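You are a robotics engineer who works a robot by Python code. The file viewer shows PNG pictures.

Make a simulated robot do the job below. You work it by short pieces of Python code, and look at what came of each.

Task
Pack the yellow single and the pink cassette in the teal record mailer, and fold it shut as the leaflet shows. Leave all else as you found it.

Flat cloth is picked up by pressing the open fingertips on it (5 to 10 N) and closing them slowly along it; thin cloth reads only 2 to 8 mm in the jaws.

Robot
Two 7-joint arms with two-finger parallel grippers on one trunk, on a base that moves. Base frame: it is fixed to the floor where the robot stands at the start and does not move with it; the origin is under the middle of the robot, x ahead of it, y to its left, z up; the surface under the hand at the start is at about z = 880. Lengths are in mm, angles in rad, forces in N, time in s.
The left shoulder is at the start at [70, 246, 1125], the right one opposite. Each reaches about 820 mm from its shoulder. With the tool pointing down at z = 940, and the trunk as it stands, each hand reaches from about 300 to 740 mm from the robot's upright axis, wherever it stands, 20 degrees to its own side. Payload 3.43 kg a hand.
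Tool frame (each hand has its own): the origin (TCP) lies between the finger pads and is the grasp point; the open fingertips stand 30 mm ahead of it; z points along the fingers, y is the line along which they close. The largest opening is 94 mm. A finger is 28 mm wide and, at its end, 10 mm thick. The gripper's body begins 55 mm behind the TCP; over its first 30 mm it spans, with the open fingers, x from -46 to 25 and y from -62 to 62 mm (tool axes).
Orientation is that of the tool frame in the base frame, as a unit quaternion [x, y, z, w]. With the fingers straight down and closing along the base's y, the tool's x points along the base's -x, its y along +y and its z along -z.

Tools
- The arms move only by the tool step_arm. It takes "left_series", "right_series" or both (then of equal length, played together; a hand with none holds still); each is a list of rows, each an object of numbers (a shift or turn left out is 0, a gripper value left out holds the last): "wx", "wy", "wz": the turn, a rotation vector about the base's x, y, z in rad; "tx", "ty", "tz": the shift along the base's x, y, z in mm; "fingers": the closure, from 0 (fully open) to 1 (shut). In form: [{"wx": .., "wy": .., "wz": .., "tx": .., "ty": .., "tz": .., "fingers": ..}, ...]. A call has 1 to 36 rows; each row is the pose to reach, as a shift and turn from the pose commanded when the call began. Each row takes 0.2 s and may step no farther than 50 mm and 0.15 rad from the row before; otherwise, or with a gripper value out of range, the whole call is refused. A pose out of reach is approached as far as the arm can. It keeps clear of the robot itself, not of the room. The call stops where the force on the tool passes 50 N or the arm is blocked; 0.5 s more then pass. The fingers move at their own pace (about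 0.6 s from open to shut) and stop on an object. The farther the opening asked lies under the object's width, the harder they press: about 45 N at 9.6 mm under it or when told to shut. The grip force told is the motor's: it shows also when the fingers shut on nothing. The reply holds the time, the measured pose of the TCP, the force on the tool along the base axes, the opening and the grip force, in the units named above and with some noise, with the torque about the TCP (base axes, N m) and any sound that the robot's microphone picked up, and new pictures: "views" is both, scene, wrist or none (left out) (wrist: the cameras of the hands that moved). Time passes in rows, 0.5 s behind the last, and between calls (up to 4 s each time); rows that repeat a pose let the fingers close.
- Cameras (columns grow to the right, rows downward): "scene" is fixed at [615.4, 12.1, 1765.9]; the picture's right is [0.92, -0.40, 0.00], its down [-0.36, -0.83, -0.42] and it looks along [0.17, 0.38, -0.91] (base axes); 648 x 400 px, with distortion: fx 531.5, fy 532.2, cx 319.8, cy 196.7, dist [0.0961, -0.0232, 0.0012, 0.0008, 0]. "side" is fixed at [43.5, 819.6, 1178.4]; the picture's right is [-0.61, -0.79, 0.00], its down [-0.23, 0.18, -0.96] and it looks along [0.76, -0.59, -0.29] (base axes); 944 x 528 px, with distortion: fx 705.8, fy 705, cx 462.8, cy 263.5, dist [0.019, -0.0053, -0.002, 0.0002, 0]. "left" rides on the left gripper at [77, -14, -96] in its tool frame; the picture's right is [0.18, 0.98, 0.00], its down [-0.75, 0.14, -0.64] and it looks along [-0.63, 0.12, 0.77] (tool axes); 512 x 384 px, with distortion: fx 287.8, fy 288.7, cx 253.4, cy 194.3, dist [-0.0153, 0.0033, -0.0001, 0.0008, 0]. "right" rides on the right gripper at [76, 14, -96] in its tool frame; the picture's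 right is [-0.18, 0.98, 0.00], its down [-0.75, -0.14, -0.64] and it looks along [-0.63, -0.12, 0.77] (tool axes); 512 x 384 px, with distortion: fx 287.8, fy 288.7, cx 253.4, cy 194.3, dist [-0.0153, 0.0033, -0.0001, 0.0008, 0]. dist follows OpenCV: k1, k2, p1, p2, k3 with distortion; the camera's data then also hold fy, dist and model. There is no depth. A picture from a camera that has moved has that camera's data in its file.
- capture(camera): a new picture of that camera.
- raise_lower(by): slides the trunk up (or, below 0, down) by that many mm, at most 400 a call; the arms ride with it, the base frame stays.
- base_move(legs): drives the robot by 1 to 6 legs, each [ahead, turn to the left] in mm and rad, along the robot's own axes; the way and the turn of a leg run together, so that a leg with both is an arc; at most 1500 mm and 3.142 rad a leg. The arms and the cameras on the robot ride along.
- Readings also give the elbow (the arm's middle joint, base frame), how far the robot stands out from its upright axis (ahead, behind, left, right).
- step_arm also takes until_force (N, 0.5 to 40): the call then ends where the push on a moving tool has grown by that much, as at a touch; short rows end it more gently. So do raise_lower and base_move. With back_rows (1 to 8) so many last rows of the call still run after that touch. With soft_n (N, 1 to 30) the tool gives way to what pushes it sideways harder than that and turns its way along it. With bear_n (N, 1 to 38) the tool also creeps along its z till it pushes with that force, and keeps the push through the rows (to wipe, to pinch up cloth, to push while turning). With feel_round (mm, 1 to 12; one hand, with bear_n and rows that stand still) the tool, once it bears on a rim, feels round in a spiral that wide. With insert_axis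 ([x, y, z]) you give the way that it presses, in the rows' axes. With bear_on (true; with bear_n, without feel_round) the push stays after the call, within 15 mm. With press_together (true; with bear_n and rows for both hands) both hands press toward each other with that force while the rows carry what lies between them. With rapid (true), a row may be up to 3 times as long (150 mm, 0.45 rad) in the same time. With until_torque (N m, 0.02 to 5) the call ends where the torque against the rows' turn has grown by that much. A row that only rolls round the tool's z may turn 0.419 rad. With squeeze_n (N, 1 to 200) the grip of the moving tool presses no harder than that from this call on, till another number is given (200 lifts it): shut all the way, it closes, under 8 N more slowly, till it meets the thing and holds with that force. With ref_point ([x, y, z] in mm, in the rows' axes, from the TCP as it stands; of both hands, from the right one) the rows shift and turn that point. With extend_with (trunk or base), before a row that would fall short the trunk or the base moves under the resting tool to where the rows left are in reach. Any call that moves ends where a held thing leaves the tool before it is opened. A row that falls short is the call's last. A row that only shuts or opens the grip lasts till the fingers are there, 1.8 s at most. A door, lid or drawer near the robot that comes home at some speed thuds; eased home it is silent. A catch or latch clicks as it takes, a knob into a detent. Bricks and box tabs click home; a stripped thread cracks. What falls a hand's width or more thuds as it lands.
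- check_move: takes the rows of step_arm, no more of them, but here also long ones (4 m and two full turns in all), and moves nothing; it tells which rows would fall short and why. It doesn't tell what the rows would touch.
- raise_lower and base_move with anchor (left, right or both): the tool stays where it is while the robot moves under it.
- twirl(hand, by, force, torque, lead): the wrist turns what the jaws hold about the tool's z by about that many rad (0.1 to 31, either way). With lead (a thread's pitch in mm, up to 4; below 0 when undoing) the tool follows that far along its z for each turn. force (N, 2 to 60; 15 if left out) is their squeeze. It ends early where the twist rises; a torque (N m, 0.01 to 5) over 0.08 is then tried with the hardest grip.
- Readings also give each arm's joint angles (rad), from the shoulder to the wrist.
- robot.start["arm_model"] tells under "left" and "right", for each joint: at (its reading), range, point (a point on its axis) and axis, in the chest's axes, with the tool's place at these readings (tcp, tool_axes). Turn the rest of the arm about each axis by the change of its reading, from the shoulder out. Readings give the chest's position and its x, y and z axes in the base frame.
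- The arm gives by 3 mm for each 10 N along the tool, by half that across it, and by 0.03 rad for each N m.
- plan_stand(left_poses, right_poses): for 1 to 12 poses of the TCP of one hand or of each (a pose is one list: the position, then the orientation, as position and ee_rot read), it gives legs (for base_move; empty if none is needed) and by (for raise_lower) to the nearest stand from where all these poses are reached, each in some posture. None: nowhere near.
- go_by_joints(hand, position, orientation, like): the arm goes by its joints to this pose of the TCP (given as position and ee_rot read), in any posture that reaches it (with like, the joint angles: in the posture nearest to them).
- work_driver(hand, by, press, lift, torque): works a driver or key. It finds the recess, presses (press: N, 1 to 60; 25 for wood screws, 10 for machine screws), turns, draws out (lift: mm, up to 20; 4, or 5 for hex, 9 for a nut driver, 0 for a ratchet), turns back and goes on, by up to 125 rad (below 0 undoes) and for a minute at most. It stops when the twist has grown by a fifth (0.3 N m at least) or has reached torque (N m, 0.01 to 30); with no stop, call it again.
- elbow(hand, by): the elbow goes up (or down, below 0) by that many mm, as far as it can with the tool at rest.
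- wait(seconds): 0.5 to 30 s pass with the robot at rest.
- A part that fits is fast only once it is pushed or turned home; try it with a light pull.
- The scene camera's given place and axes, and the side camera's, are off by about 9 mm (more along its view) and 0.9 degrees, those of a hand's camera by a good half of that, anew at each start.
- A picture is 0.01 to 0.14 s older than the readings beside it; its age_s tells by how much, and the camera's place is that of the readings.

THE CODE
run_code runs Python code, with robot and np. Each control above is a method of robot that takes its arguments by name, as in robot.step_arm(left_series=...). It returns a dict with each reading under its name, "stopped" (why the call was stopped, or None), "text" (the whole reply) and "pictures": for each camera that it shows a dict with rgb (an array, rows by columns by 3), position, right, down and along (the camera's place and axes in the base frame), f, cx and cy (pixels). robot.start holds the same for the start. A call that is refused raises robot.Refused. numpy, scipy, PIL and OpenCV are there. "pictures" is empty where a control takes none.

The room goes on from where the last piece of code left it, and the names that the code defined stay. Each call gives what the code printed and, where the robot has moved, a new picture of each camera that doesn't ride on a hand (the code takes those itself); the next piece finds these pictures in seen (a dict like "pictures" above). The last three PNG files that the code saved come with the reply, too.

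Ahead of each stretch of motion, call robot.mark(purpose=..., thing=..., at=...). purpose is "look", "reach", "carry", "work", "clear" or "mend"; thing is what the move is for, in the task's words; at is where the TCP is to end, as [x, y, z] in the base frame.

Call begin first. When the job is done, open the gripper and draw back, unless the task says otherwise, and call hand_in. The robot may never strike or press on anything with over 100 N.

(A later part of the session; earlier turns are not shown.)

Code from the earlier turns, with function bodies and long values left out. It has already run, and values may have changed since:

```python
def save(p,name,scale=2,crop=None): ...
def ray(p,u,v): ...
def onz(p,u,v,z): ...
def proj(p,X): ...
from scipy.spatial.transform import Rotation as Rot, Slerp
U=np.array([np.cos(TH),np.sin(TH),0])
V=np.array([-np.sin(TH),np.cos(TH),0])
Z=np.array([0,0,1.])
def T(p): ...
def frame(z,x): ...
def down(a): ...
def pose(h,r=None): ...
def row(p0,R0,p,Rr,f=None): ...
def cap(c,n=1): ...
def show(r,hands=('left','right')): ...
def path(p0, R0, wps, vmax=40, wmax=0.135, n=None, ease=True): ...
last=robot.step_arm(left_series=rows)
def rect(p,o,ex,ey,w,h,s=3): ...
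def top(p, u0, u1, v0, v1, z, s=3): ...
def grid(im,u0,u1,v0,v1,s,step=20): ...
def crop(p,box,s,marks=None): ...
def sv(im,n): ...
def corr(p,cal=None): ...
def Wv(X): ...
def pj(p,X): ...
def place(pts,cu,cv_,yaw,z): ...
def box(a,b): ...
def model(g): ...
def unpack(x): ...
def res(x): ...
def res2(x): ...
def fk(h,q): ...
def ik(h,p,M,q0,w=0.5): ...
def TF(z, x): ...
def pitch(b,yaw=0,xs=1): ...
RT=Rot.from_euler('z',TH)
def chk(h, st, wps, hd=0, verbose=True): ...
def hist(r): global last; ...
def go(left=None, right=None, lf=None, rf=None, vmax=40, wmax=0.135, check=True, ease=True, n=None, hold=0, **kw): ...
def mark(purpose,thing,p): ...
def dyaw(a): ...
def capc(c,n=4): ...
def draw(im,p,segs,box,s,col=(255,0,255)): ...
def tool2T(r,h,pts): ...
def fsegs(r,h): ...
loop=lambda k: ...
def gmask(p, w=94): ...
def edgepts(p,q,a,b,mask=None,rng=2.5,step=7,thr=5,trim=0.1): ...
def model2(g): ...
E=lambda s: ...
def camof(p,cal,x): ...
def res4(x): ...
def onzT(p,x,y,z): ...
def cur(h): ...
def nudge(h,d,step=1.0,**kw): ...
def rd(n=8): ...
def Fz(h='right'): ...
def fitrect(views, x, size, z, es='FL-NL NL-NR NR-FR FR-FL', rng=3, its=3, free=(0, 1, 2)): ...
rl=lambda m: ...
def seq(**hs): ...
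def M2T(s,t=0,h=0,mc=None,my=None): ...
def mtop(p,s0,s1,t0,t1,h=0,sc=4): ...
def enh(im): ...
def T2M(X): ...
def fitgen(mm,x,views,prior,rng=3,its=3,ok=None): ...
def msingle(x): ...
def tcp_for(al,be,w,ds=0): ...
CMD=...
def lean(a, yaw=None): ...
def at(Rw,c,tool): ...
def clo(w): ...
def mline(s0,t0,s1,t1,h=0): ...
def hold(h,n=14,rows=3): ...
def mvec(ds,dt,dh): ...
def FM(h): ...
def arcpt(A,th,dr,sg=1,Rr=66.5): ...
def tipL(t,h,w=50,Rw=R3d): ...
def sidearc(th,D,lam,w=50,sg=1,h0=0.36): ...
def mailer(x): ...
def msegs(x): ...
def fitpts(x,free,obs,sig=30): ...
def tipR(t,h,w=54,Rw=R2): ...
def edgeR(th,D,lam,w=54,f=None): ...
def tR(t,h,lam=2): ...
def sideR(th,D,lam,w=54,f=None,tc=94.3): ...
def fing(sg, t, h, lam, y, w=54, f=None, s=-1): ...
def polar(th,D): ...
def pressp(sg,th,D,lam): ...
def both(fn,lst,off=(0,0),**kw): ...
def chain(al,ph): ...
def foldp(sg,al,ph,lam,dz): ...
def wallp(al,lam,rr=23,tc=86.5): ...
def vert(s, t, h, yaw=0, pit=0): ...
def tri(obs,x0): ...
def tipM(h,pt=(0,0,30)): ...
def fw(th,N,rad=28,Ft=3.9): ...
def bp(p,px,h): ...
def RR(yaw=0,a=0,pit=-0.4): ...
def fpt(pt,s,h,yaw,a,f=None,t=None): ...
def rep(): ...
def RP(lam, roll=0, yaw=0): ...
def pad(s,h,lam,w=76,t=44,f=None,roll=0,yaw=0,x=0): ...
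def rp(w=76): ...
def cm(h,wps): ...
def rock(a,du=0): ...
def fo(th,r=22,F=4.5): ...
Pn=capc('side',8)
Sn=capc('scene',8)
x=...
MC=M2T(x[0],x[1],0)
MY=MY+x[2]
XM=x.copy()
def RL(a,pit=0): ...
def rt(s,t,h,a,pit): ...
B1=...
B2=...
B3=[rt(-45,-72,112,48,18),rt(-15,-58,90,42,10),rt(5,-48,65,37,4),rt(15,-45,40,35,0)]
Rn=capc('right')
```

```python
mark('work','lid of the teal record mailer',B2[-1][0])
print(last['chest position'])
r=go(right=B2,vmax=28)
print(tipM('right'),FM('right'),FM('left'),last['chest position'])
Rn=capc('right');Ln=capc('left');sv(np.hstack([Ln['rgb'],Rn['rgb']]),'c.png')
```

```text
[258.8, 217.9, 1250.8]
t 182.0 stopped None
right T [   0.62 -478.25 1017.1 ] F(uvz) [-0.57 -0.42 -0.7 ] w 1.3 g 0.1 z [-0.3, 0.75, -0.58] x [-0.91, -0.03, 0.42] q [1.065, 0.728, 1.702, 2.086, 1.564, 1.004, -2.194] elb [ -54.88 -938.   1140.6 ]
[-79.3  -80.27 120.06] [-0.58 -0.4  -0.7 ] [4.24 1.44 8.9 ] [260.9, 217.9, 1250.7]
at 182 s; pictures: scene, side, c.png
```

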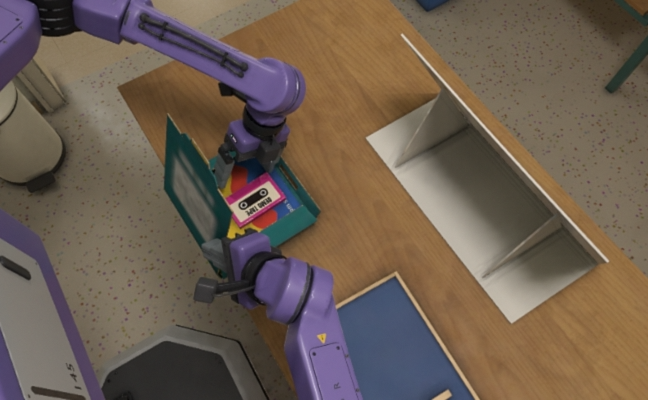

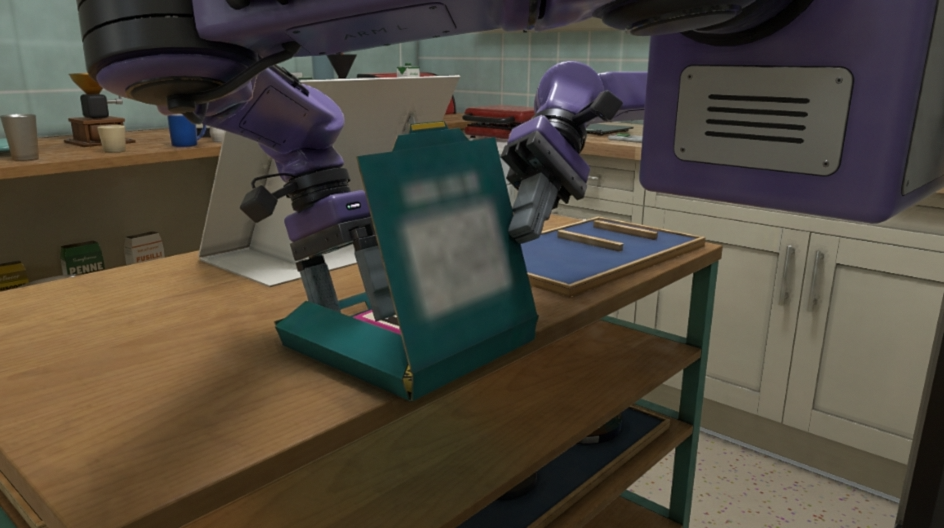

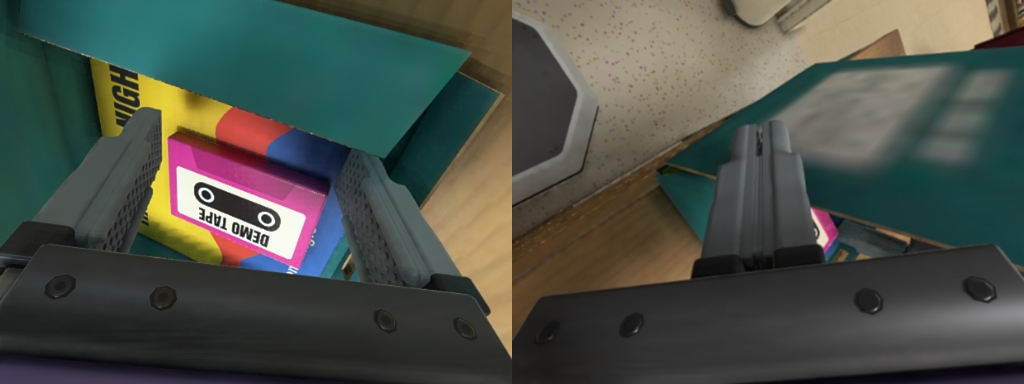

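```python
print(last['text'][-700:])
Pn=capc('side',8);Sn=capc('scene',8)
sv(crop(Pn,(260,110,560,410),4),'a.png');sv(crop(Sn,(150,105,340,295),6),'b.png');save(Ln,'c.png',2.5)
```

```text
089]
left_elbow: [492.1, 686.7, 1206.5]
right_position: [574.6, 303.6, 1017.1]
right_ee_rot: [0.008, 0.89, 0.391, -0.234]
right_wrist_force: [-0.5, -0.5, -0.7]
right_torque: [0.0, -0.04, 0.02]
right_width: 1.3
right_grasp_force: 0.1
right_joint angles: [1.065, 0.728, 1.702, 2.086, 1.564, 1.004, -2.194]
right_elbow: [590.9, -159.2, 1140.6]
right joints allow a turn about the tool's z of: [5.236, -0.698]
the trunk leant on something, up to 4 N
trunk travel left (down, up): [-831.0, 9.0]
robot x, y, heading: [260.1, 215.7, 0.134]
stands out: [565.0, 272.0, 505.0, 483.0]
chest position: [260.9, 217.9, 1250.7]
chest axes: [[0.9914, 0.1307, 0.0005], [-0.1307, 0.9914, -0.0001], [-0.0005, 0.0, 1.0]]
at 182 s; pictures: a.png, b.png, c.png
```

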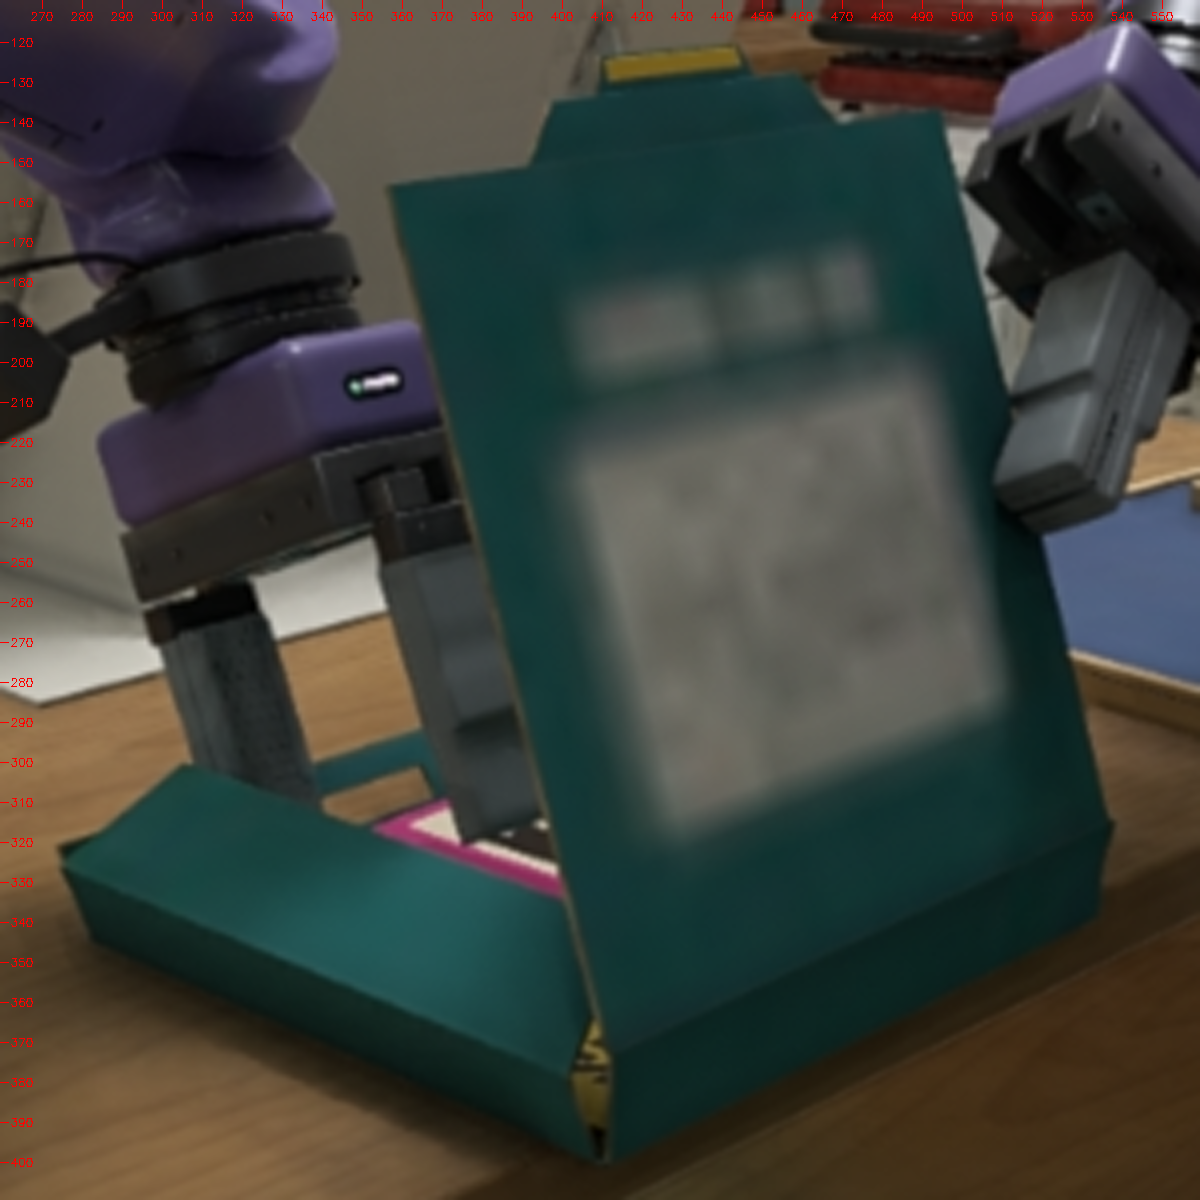

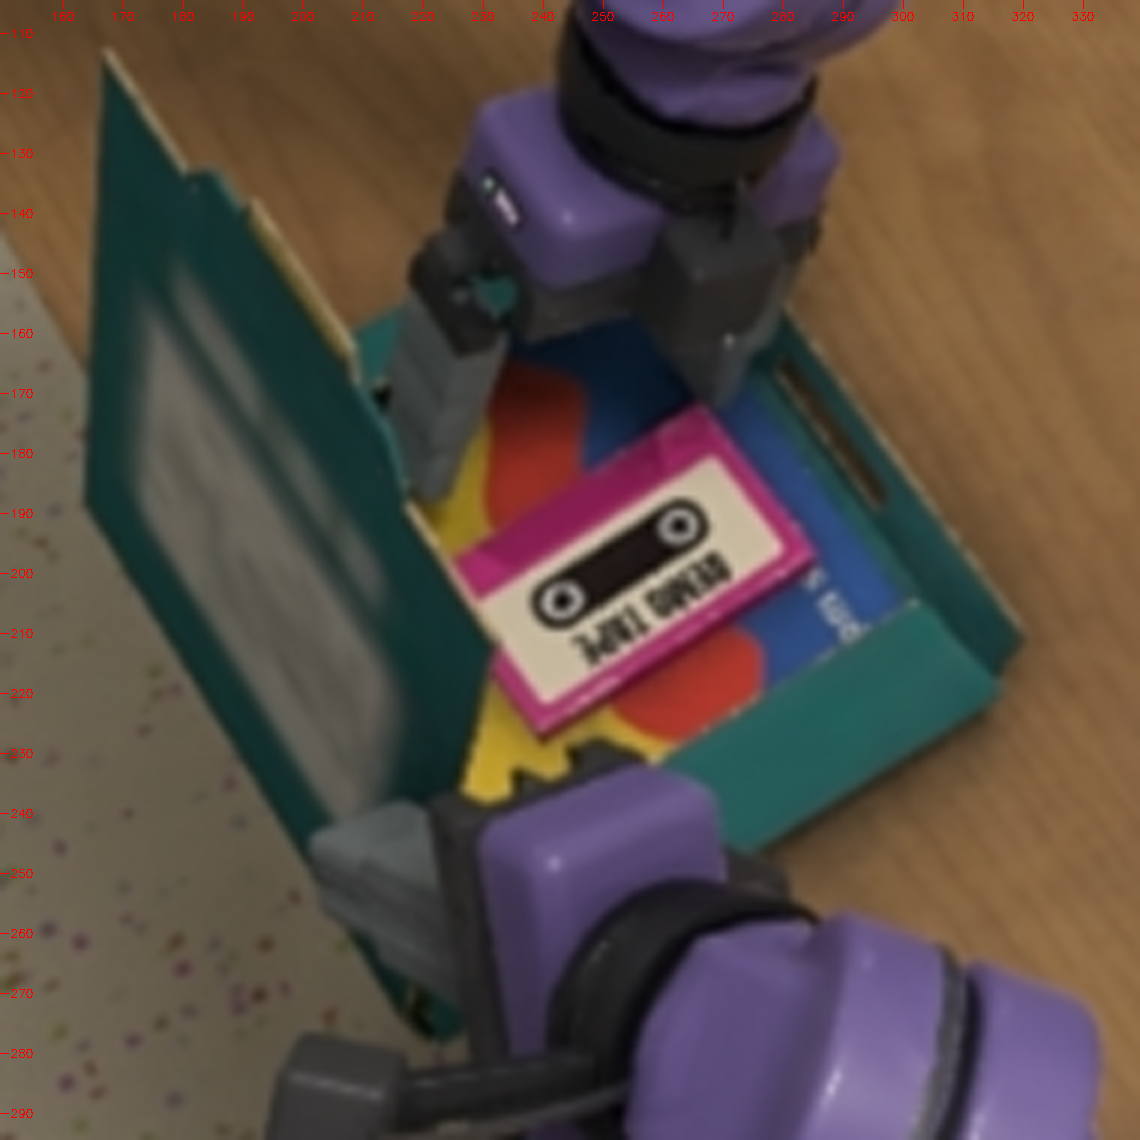

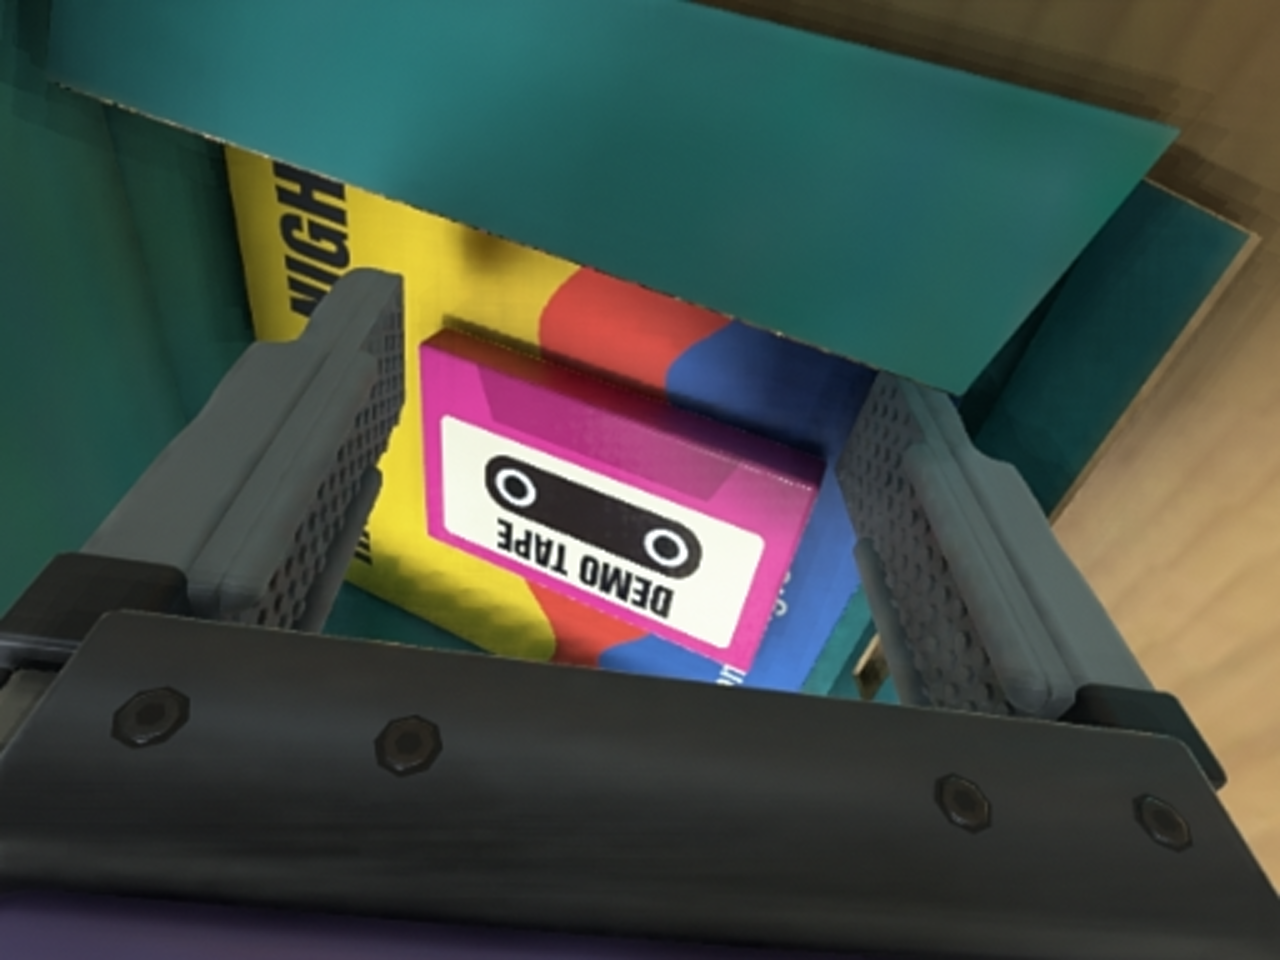

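```python
x=XM.copy();x[0]=8;x[8]=78;x[9]=30
x=fitpts(x,range(12),[(Pn,{'fL':(274,321),'kLF':(274.8,325.7),'kLN':(402,378),'eLF':(305,301),'bFL':(283,344.5),'dL':(357,155.7),'dR':(494.7,137.7),'l0L':(392,151),'l0R':(467.5,140),'lL':(397.7,135),'lR':(458.3,127.7),'tL':(409.7,123.7),'tR':(444.5,120.3),'wL':(412,373),'wR':(537.7,314.7),'bNR':(533.5,337)}),
 (Sn,{'fR':(320.3,210.7),'kRF':(316,219),'dL':(167,112.7),'wL':(164,188.5),'eRF':(302,204.3)})],sig=60)
sv(draw(crop(Pn,(260,110,560,410),4),Pn,msegs(x),np.array((260,110)),4),'a.png')
a=np.radians(x[2])
def toB(q): d=np.array(q)[:2]-x[:2];return np.round([d[0]*np.cos(a)+d[1]*np.sin(a),-d[0]*np.sin(a)+d[1]*np.cos(a)],1)
print('cassette',[toB(bp(Sn,q,15)) for q in[(266.7,171.7),(285.5,196.7),(239,225.5)]])
print('single front',[toB(bp(Sn,q,3)) for q in[(276,171),(299.5,205)]],'rear',[toB(bp(Ln,q,4)) for q in[(90,60),(101,135)]])
print('left pad',toB(tipM('left',(0,45,30))),'right',toB(tipM('right')))
```

```text
x [ 9.08  4.69  0.2  67.99 77.11 65.79 65.86 58.4  82.28 26.4  -1.72 -1.91] res [ 0.1 -0.4  0.5  0.8 -0.3  0.8  0.8 -0.6  0.8 -0.  -0.3  0.7 -0.3 -0.5  0.4  0.4  1.   0.8 -0.3 -0.5  0.  -0.3  0.2 -0.4 -0.5 -0.4  0.3  0.  -0.6  0.  -1.1
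  1.6  0.1 -1.   0.3  0.   0.3  0.3 -0.9 -0.4  0.3 -0.4]
cassette [array([73.4, 27.5]), array([ 74.8, -35.3]), array([-23.8, -36.4])]
single front [array([91. , 24.8]), array([ 89.4, -58.8])] rear [array([-92.1,  49.9]), array([-93.9,  -3.3])]
left pad [73.3 42.9] right [-88.7 -84.6]
at 182 s; pictures: a.png
```

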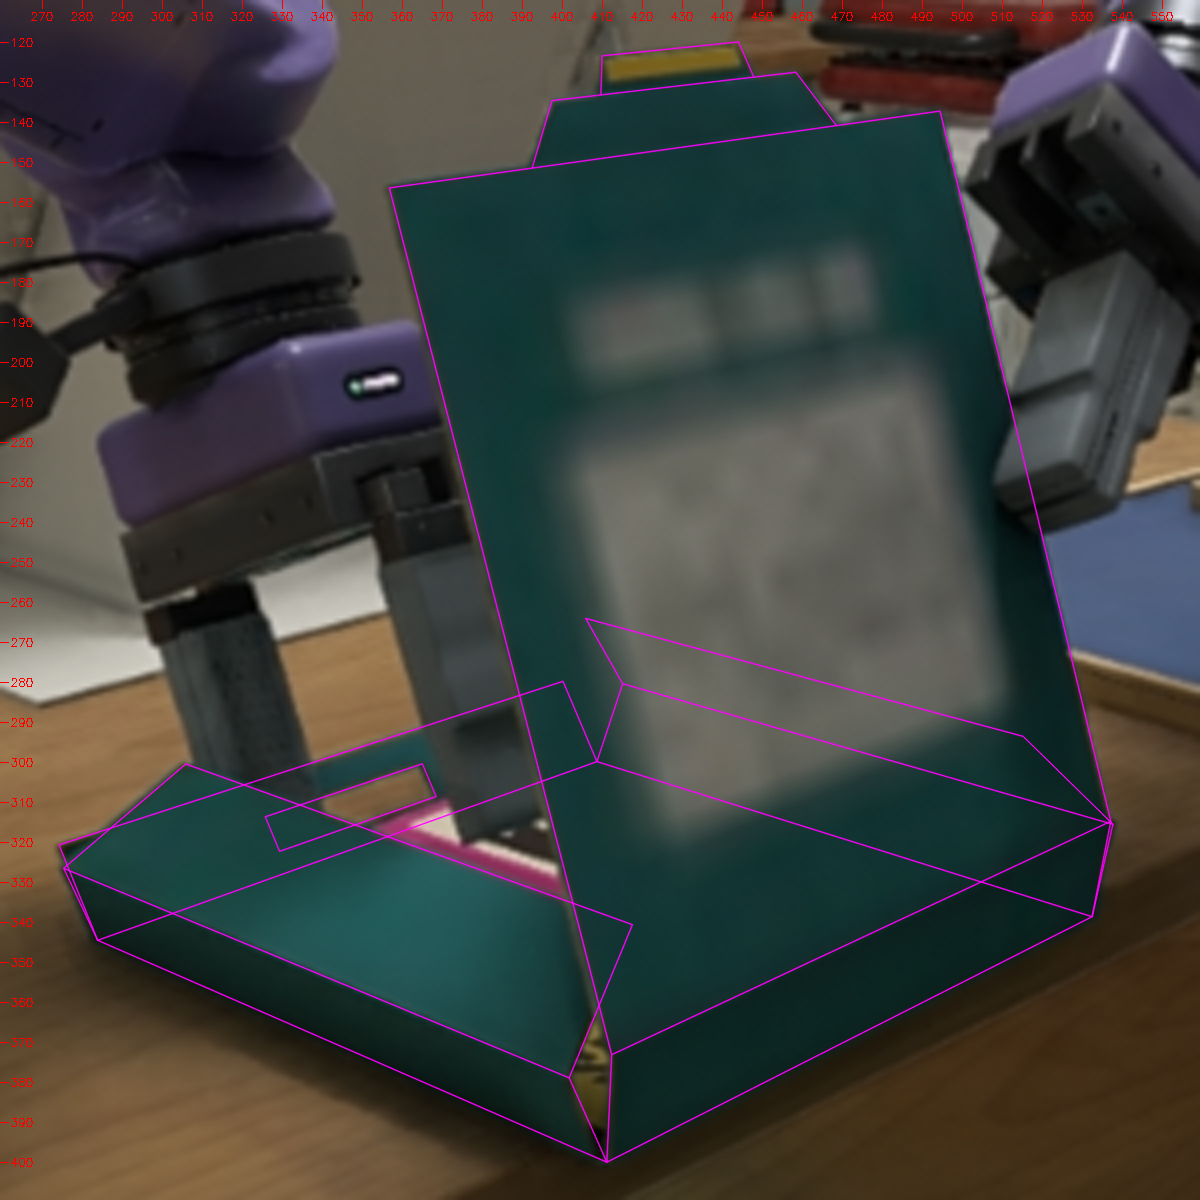

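```python
MC=M2T(x[0],x[1],0);MY=MY+x[2];XM=x.copy();XM[:3]=0;print(MC,MY)
def rlow(s,t,h,w,a,pit): return (*at(RL(a,pit),M2T(s,t,h),(0,-w/2,30)),clo(w))
def rup(s,t,h,w,a,pit): return (*at(RL(a,pit),M2T(s,t,h),(0,w/2,30)),clo(w))
def rpts(q):
    w=(1-q[2])*94;return [T2M(q[0]+q[1].apply(v)).round(0) for v in[(0,w/2,30),(0,-w/2,30),(-14,w/2,30),(-14,w/2+10,30),(-46,62,-55)]]
def slope(q):
    w=(1-q[2])*94;P=np.array([T2M(q[0]+q[1].apply(v)) for v in[(-14,w/2,30),(-14,w/2+10,30),(-14,w/2+15,0),(-14,w/2,0),(14,w/2,30),(-14,w/2+15,-25)]]);P=P[P[:,1]>-99]
    return np.degrees(np.arctan2(P[:,2]-29.7,P[:,0]+101.8)).min().round(1)
c=(*cur('right'),clo(2));print(rpts(c),slope(c))
S1=[rup(-88,-83,120,8,51,21),rup(-87,-81,118,22,52,14),rup(-87,-78,114,38,54,7),rup(-87,-75,109,54,56,-1),rup(-88,-72,103,70,57,-9),rup(-89,-69,97,84,58,-17),rup(-89,-65,91,93,59,-24),rup(-89,-60,87.5,93,60,-29),rup(-89,-58.5,87,93,60,-30)]
for q in S1:print(rpts(q),slope(q))
p0,R0=CMD['right'];print(robot.check_move(right_series=[row(p0,R0,Wv(p),RT*R_,f) for p,R_,f in S1])['text'])
```

```text
[  77.49 -368.03  879.5 ] 1.9262909324266377
[array([-89., -83., 123.]), array([-90., -84., 121.]), array([-76., -83., 117.]), array([-73., -76., 124.]), array([  -5., -109.,  195.])] 71.5
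[array([-88., -83., 120.]), array([-90., -88., 114.]), array([-75., -83., 115.]), array([-72., -77., 122.]), array([ -10., -113.,  196.])] 71.6
[array([-87., -81., 118.]), array([-91., -95., 101.]), array([-73., -81., 115.]), array([-72., -75., 122.]), array([ -20., -117.,  197.])] 71.5
[array([-87., -78., 114.]), array([ -91., -100.,   83.]), array([-73., -78., 112.]), array([-72., -72., 120.]), array([ -31., -121.,  193.])] 70.8
[array([-87., -75., 109.]), array([ -86., -105.,   64.]), array([-73., -75., 109.]), array([-73., -69., 118.]), array([ -42., -126.,  186.])] 70.1
[array([-88., -72., 103.]), array([ -79., -110.,   45.]), array([-74., -72., 105.]), array([-75., -67., 113.]), array([ -53., -129.,  178.])] 69.9
[array([-89., -69.,  97.]), array([ -68., -114.,   29.]), array([-76., -69., 101.]), array([-78., -64., 109.]), array([ -63., -130.,  170.])] 69.9
[array([-89., -65.,  91.]), array([ -57., -113.,   18.]), array([-76., -65.,  97.]), array([-80., -60., 105.]), array([ -70., -130.,  162.])] 69.1
[array([-89., -60.,  88.]), array([ -50., -107.,   17.]), array([-77., -60.,  94.]), array([-81., -55., 102.]), array([ -76., -126.,  159.])] 68.8
[array([-89., -59.,  87.]), array([ -49., -105.,   17.]), array([-77., -59.,  94.]), array([-81., -54., 102.]), array([ -77., -124.,  158.])] 68.8
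every row is in reach
at 182 s; pictures: scene, side
```

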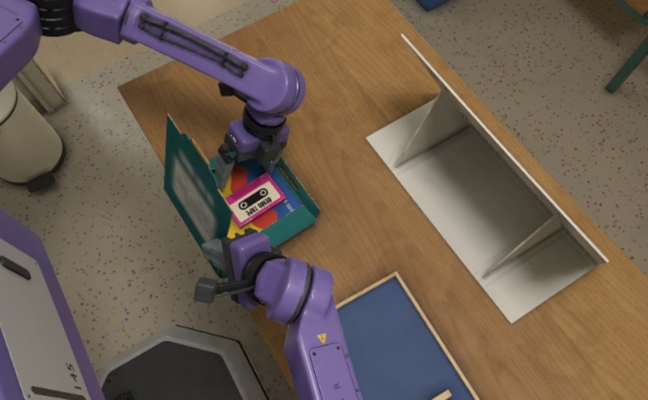

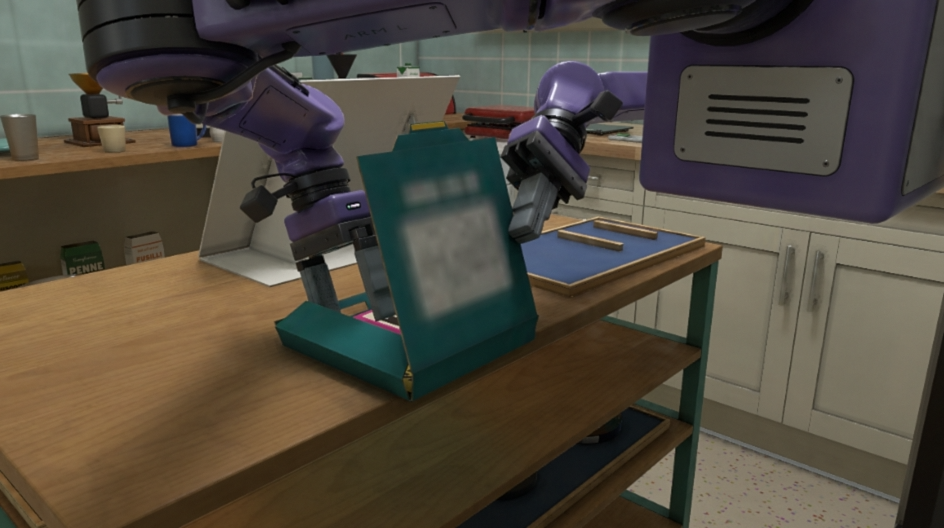

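```python
S1=[rup(-88,-84,120,8,51,21),rup(-87,-84,118,22,51,14),rup(-87,-82,114,38,52,7),rup(-87,-78,110,54,54,-1),rup(-88,-74,105,70,56,-9),rup(-88,-70,100,84,57,-17),rup(-88,-66,94,93,58,-24),rup(-88,-61,91,93,59.5,-29),rup(-88,-59,90,93,60,-30)]
mark('reach','right side wall of the teal record mailer',S1[-1][0])
r=seq(right=S1)
def rr(w):print('up',tipM('right',(0,w/2,30)),'low',tipM('right',(0,-w/2,30)),'F',FM('right'),'L',FM('left'),[l for l in last['text'].split('\n') if 'leant' in l or 'touch' in l])
rr(93)
Rn=capc('right');save(Rn,'c.png',2)
```

```text
t 185.0 stopped None
right T [   6.22 -479.94  943.6 ] F(uvz) [-1.35 -1.51  0.5 ] w 93.3 g 0.7 z [0.22, 0.87, -0.43] x [-0.86, -0.03, -0.5] q [0.733, 0.853, 1.613, 2.203, 0.532, 0.358, -2.084] elb [-122.01 -962.71 1097.  ]
up [-87.66 -60.26  86.06] low [ -47.21 -106.62   16.32] F [-1.4  -1.46  0.5 ] L [ 1.42  4.21 15.8 ] []
at 185 s; pictures: scene, side, c.png
```

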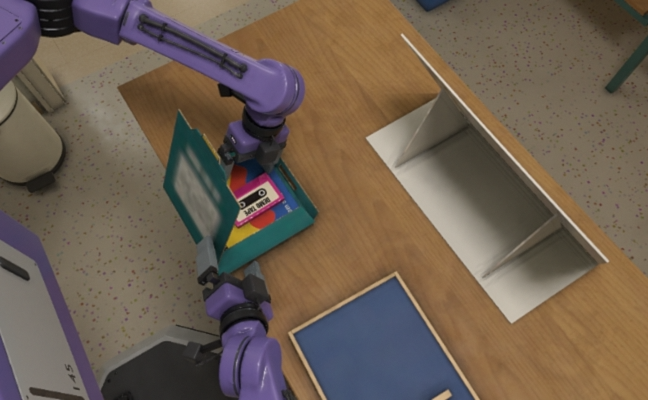

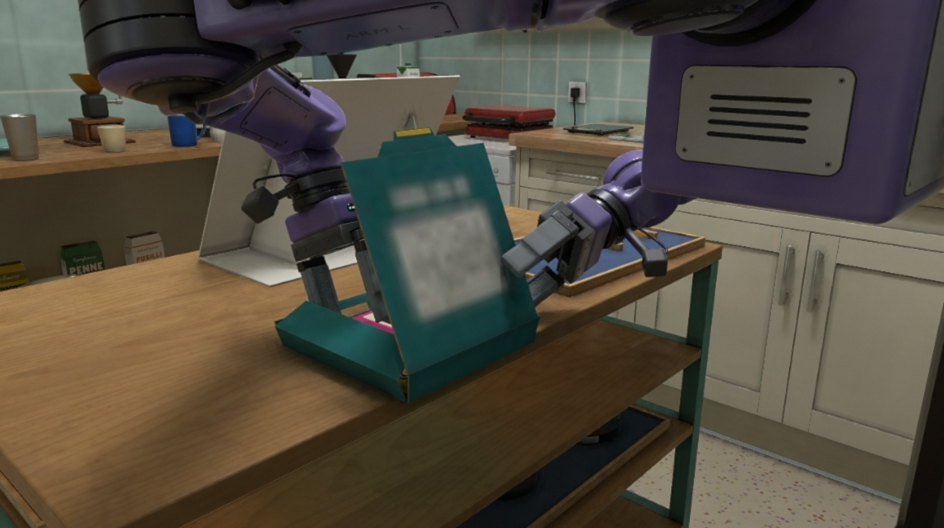

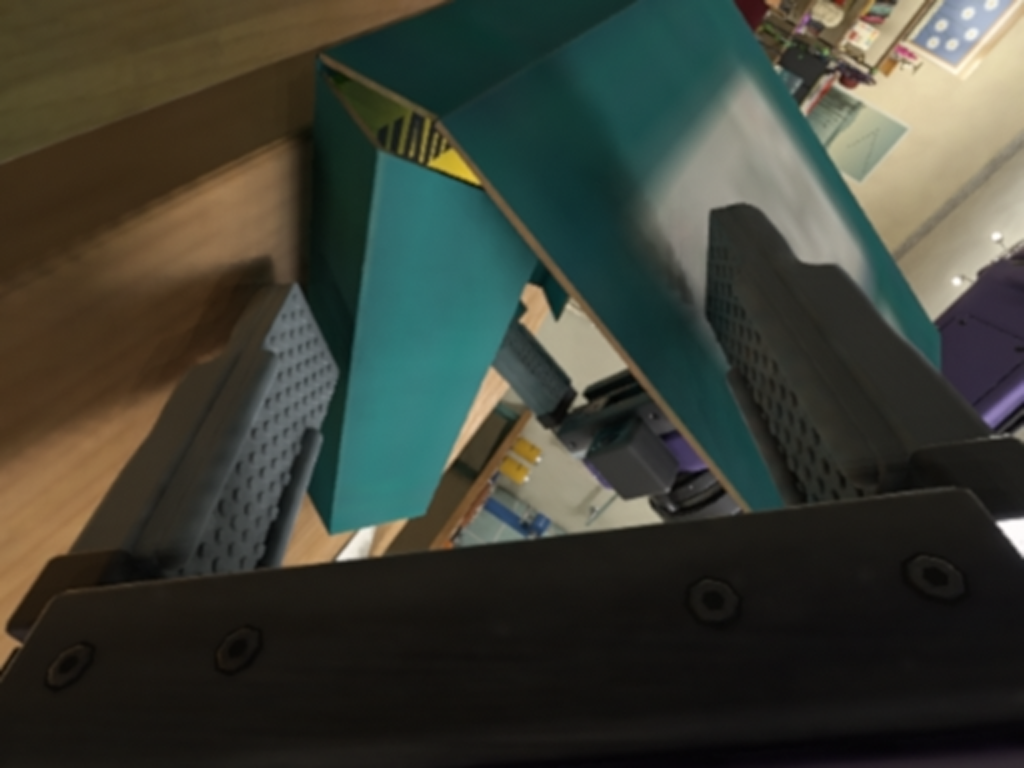

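```python
p,R_=pose('left');F=FM('left');CMD['left']=(p-F[0]/2.3*U-F[1]/2.3*V-F[2]/3.3*Z,R_)
def lc(s,t,h,lam,roll,pt=(0,0,30)): return at(RP(lam,roll),M2T(s,t,h),pt)
print(tipM('left'))
LW=[lc(36,46,60,21,3),lc(39,80,82,16,10),lc(28,135,62,8,22),lc(8,134,26,1,29),lc(0,111,21,0,30,(-14,0,30))]
mark('reach','left side wall of the teal record mailer',LW[-1][0])
r=go(left=LW,vmax=34);print(tipM('left',(-14,50,30)),tipM('left',(-14,-50,30)));rr(93)
Rn=capc('right');Ln=capc('left');sv(np.hstack([Ln['rgb'],Rn['rgb']]),'c.png')
```

```text
[30.77 42.82 24.61]
t 188.0 stopped None
left T [  70.4  -227.83  917.2 ] F(uvz) [ 0.   0.  -0.1] w 89.6 g 0.1 z [-0.01, -0.5, -0.87] x [-0.02, 0.87, -0.5] q [1.148, 1.491, 1.503, 2.018, -0.99, -1.073, -0.944] elb [-193.02   14.23 1227.5 ]
[ 46.66 112.18  17.75] [-53.3  114.41  19.56]
up [-87.34 -60.62  86.42] low [ -47.1  -106.97   16.55] F [-0.06  0.73  0.3 ] L [ 0.   0.  -0.1] []
at 188 s; pictures: scene, side, c.png
```

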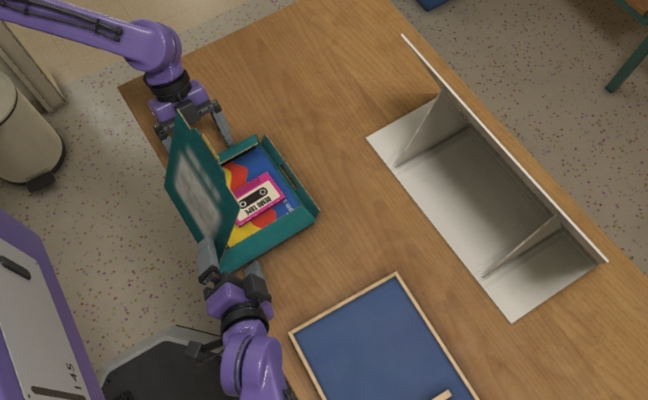

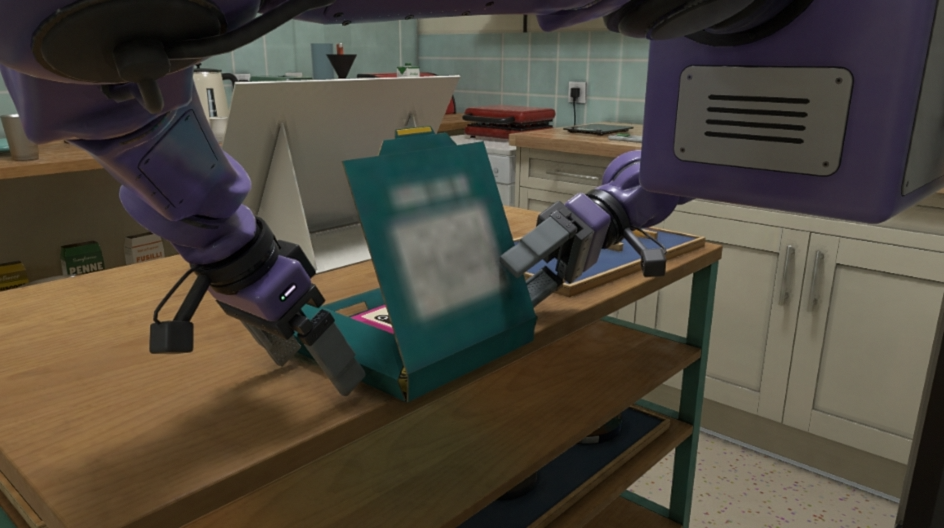

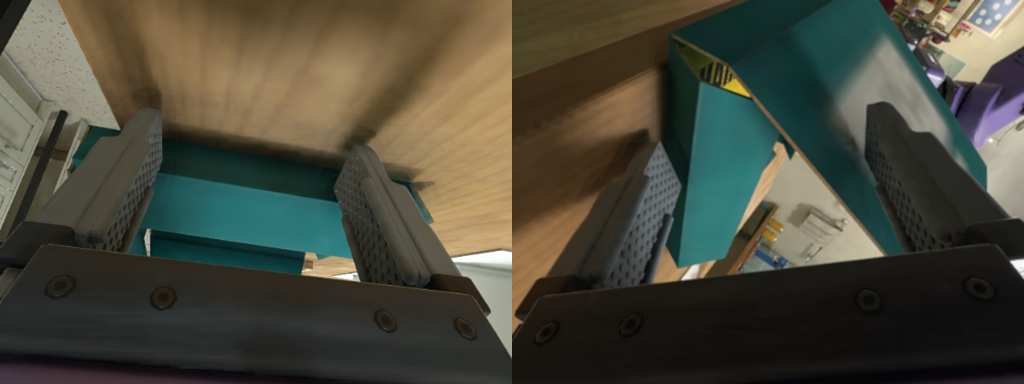

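```python
Pn=capc('side',8);Sn=capc('scene',8)
sv(crop(Pn,(320,110,560,410),4),'a.png');sv(crop(Sn,(150,95,340,295),6),'b.png');save(Rn,'c.png',2)
```

```text
at 188 s; pictures: a.png, b.png, c.png
```

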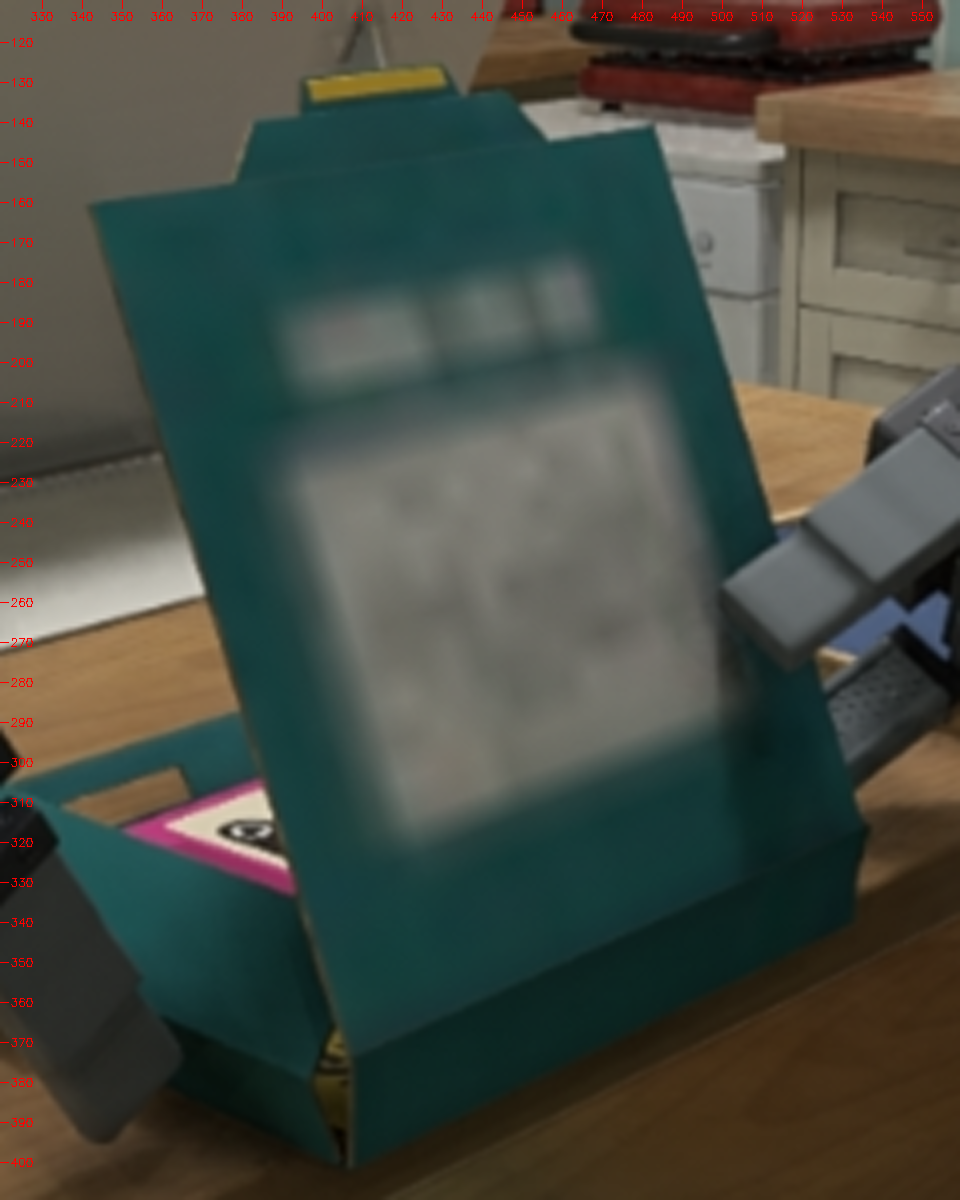

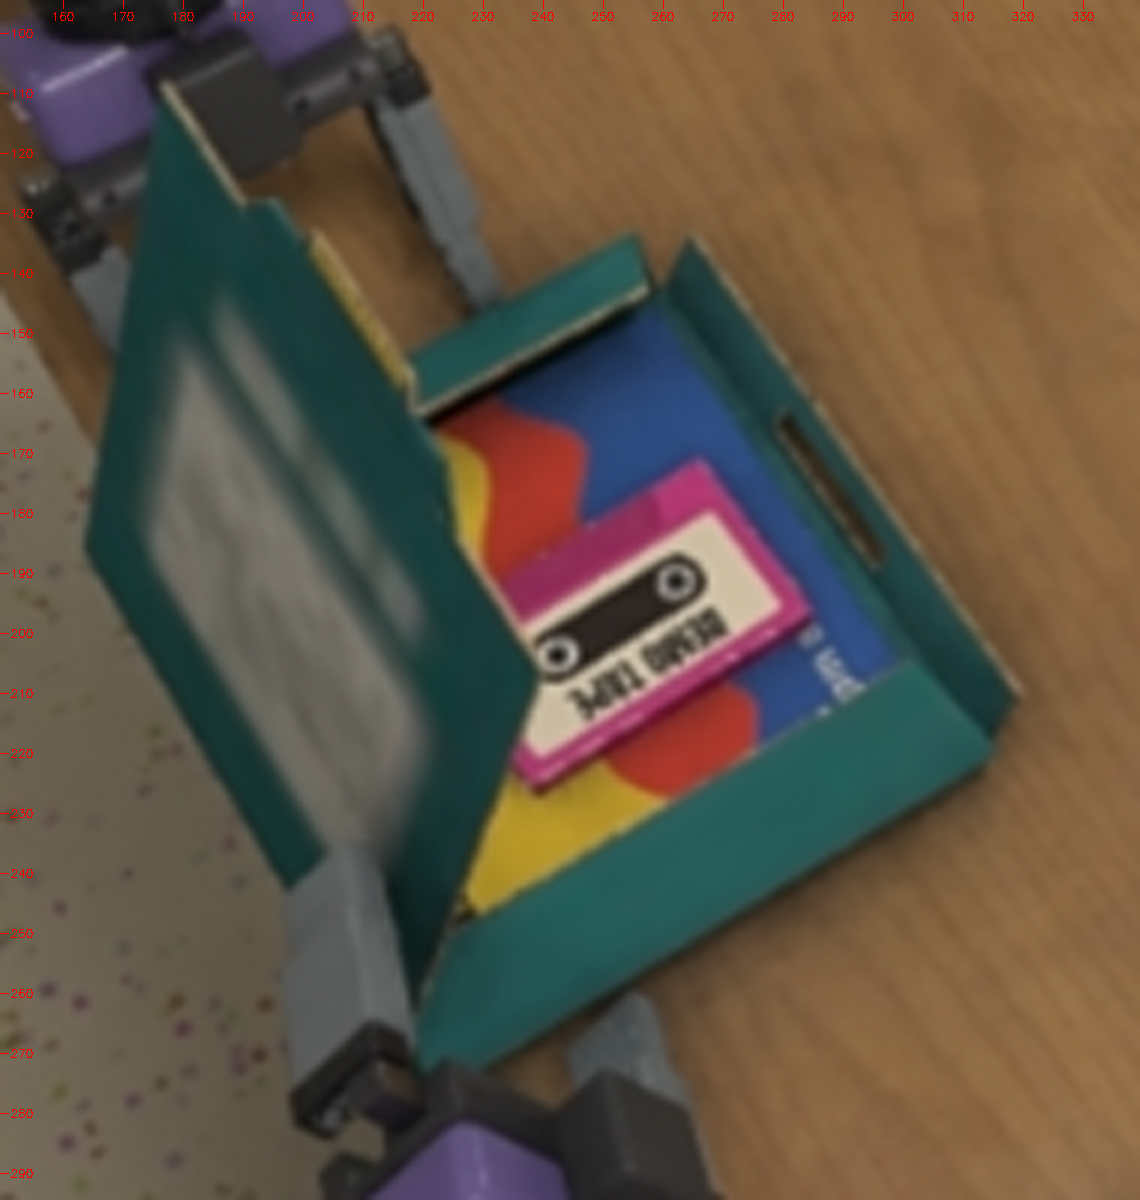

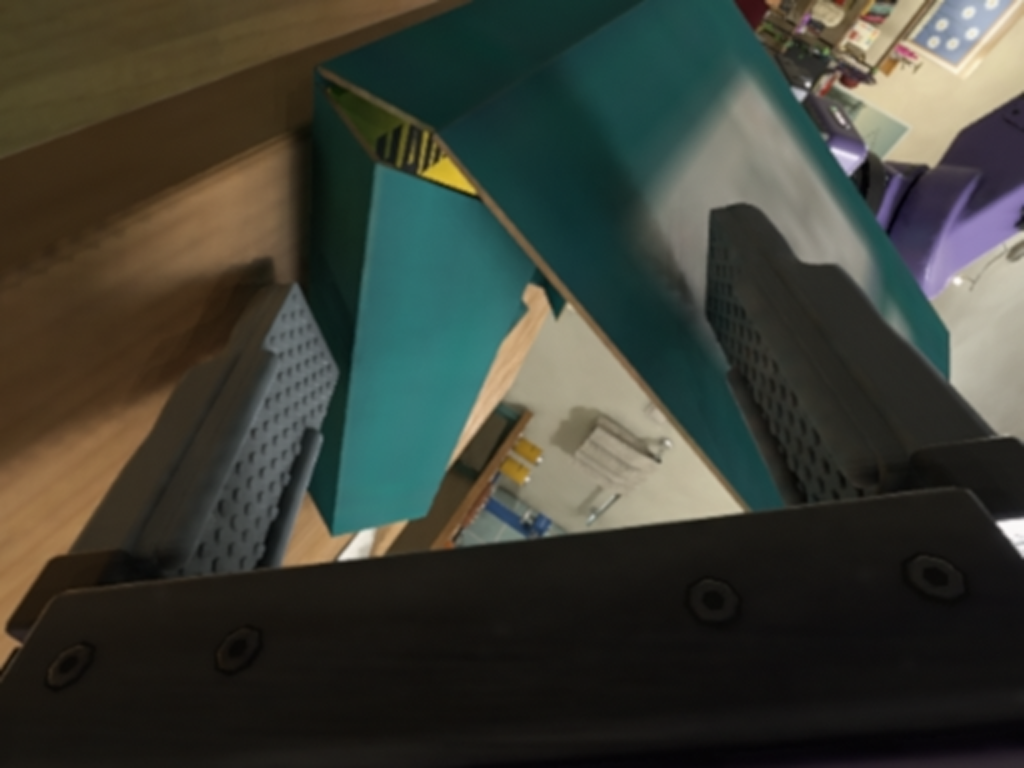

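```python
x=XM.copy()
x=fitpts(x,range(12),[(Pn,{'dL':(342.3,160.3),'dR':(483,141.3),'l0L':(378.5,154.7),'l0R':(456.5,145),'lL':(383.3,139.7),'lR':(446,132.3),'tL':(395.5,128.7),'tR':(431,125),'wL':(407.5,373.3),'wR':(536.3,316.3),'bNR':(533,338.5),'bNL':(406,400.5),'kLN':(398,378)}),
 (Sn,{'fR':(319.7,210.3),'fL':(265,134),'kRF':(315,220),'kLF':(255,133.5),'eLF':(257.5,142.5),'dL':(177,108.3),'dR':(239.3,208),'wL':(164,185.5),'eRF':(301,204.5),'eRN':(226.5,247.3)}),
 (Rn,{'bNR':(161,37),'kRN':(188,82),'kRF':(167,266),'eRF':(212,259),'wR':(218,66)})],sig=60)
print(last['left_position'],tipM('left',(-14,50,30)),tipM('left',(-14,-50,30)))
```

```text
x [ 0.69  2.9  -0.96 73.02 70.93 65.6  67.38 59.58 82.08 30.77 -1.85 -1.29] res [  0.    0.5   0.4  -0.    0.3   1.1   0.2   0.    0.   -0.3  -0.3  -0.2   0.2  -0.2  -0.4  -0.2  -0.6   0.7  -0.9  -0.2  -2.3   1.5  -0.2   0.4  -0.1   0.1
  -0.2  -0.7  -0.1  -1.3   0.4  -1.2   0.7  -0.1   0.6  -0.2  -0.5   0.2   0.6  -1.8  -0.9   0.1   0.3  -1.2 -10.3   6.5  -4.5  -0.4   0.1  -0.4  -1.4   2.3
   0.7  -0.1  -2.1  -0.1]
[604.8, 561.8, 917.2] [ 46.66 112.18  17.75] [-53.3  114.41  19.56]
at 188 s; pictures: none, as the robot has not moved
```

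```python
MC=M2T(x[0],x[1],0);MY=MY+x[2];XM=x.copy();XM[:3]=0;print(MC,MY)
def offs(h,pt):
    p,R_=cur(h);return T2M(p+R_.apply(pt))-tipM(h,pt)
oR=offs('right',(0,-46.5,30));oL=offs('left',(-14,0,30));print(oR,oL,tipM('right',(0,-46.5,30)),tipM('left',(-14,0,30)))
K=np.array([(-107,17.5,93,60,-30),(-101,18,93,60,-30),(-96.5,18,92,58.5,-28),(-95.5,18,90,55,-24),(-95.5,18,87,50,-19.5),(-95.5,18,84,44,-15),(-95.5,18,80,38,-11),(-95.5,18,76,31.5,-7),(-95.5,18,72,25,-4),(-95.5,18,69,19,-1.5),(-95.5,18,67,15,0),(-95.5,18,66,13.5,0)])
RW=[rlow(-46+oR[0],t+oR[1],h+oR[2],w,a,p_) for t,h,w,a,p_ in K]
pl,Rl=cur('left');tl=tipM('left',(-14,0,30))[1]
LW=[(pl+(M2T(0,t-tl,0)-MC),Rl,None) for t in[107,101,96.5]+[95.3]*9]
mark('work','lid of the teal record mailer',RW[-1][0])
r=seq(right=RW,left=LW);rr(66);print(tipM('left',(-14,50,30)),tipM('left',(-14,-50,30)))
Rn=capc('right');Ln=capc('left');sv(np.hstack([Ln['rgb'],Rn['rgb']]),'c.png')
Pn=capc('side',8);Sn=capc('scene',8)
sv(crop(Pn,(260,260,560,410),5),'a.png');sv(crop(Sn,(150,105,340,295),6),'b.png')
```

```text
[  78.08 -365.11  879.5 ] 0.9635275463901044
[-0.66  1.46  3.7 ] [ 3.36 -2.24  2.34] [ -45.94 -110.66   16.55] [ -5.86 110.31  18.66]
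t 190.9 stopped None
right T [  33.7  -436.98  936.8 ] F(uvz) [0.87 0.37 3.6 ] w 66.0 g 0.4 z [-0.0, 0.23, -0.97] x [-1.0, -0.02, -0.0] q [1.183, 0.264, 1.536, 1.841, 0.719, 1.557, -2.051] elb [   7.5  -814.37 1142.  ]
left T [  71.99 -242.86  918.5 ] F(uvz) [ 0.59  0.52 -0.3 ] w 89.6 g 0.2 z [-0.01, -0.5, -0.86] x [-0.03, 0.86, -0.5] q [1.154, 1.461, 1.494, 2.026, -1.014, -1.056, -0.904] elb [-183.01   12.26 1225.  ]
up [-45.55 -32.02  35.83] low [-45.59 -96.2   20.43] F [0.87 0.36 3.6 ] L [ 0.6   0.51 -0.3 ] []
[45.57 95.17 19.05] [-54.41  95.08  21.24]
at 191 s; pictures: scene, side, c.png, a.png, b.png
```

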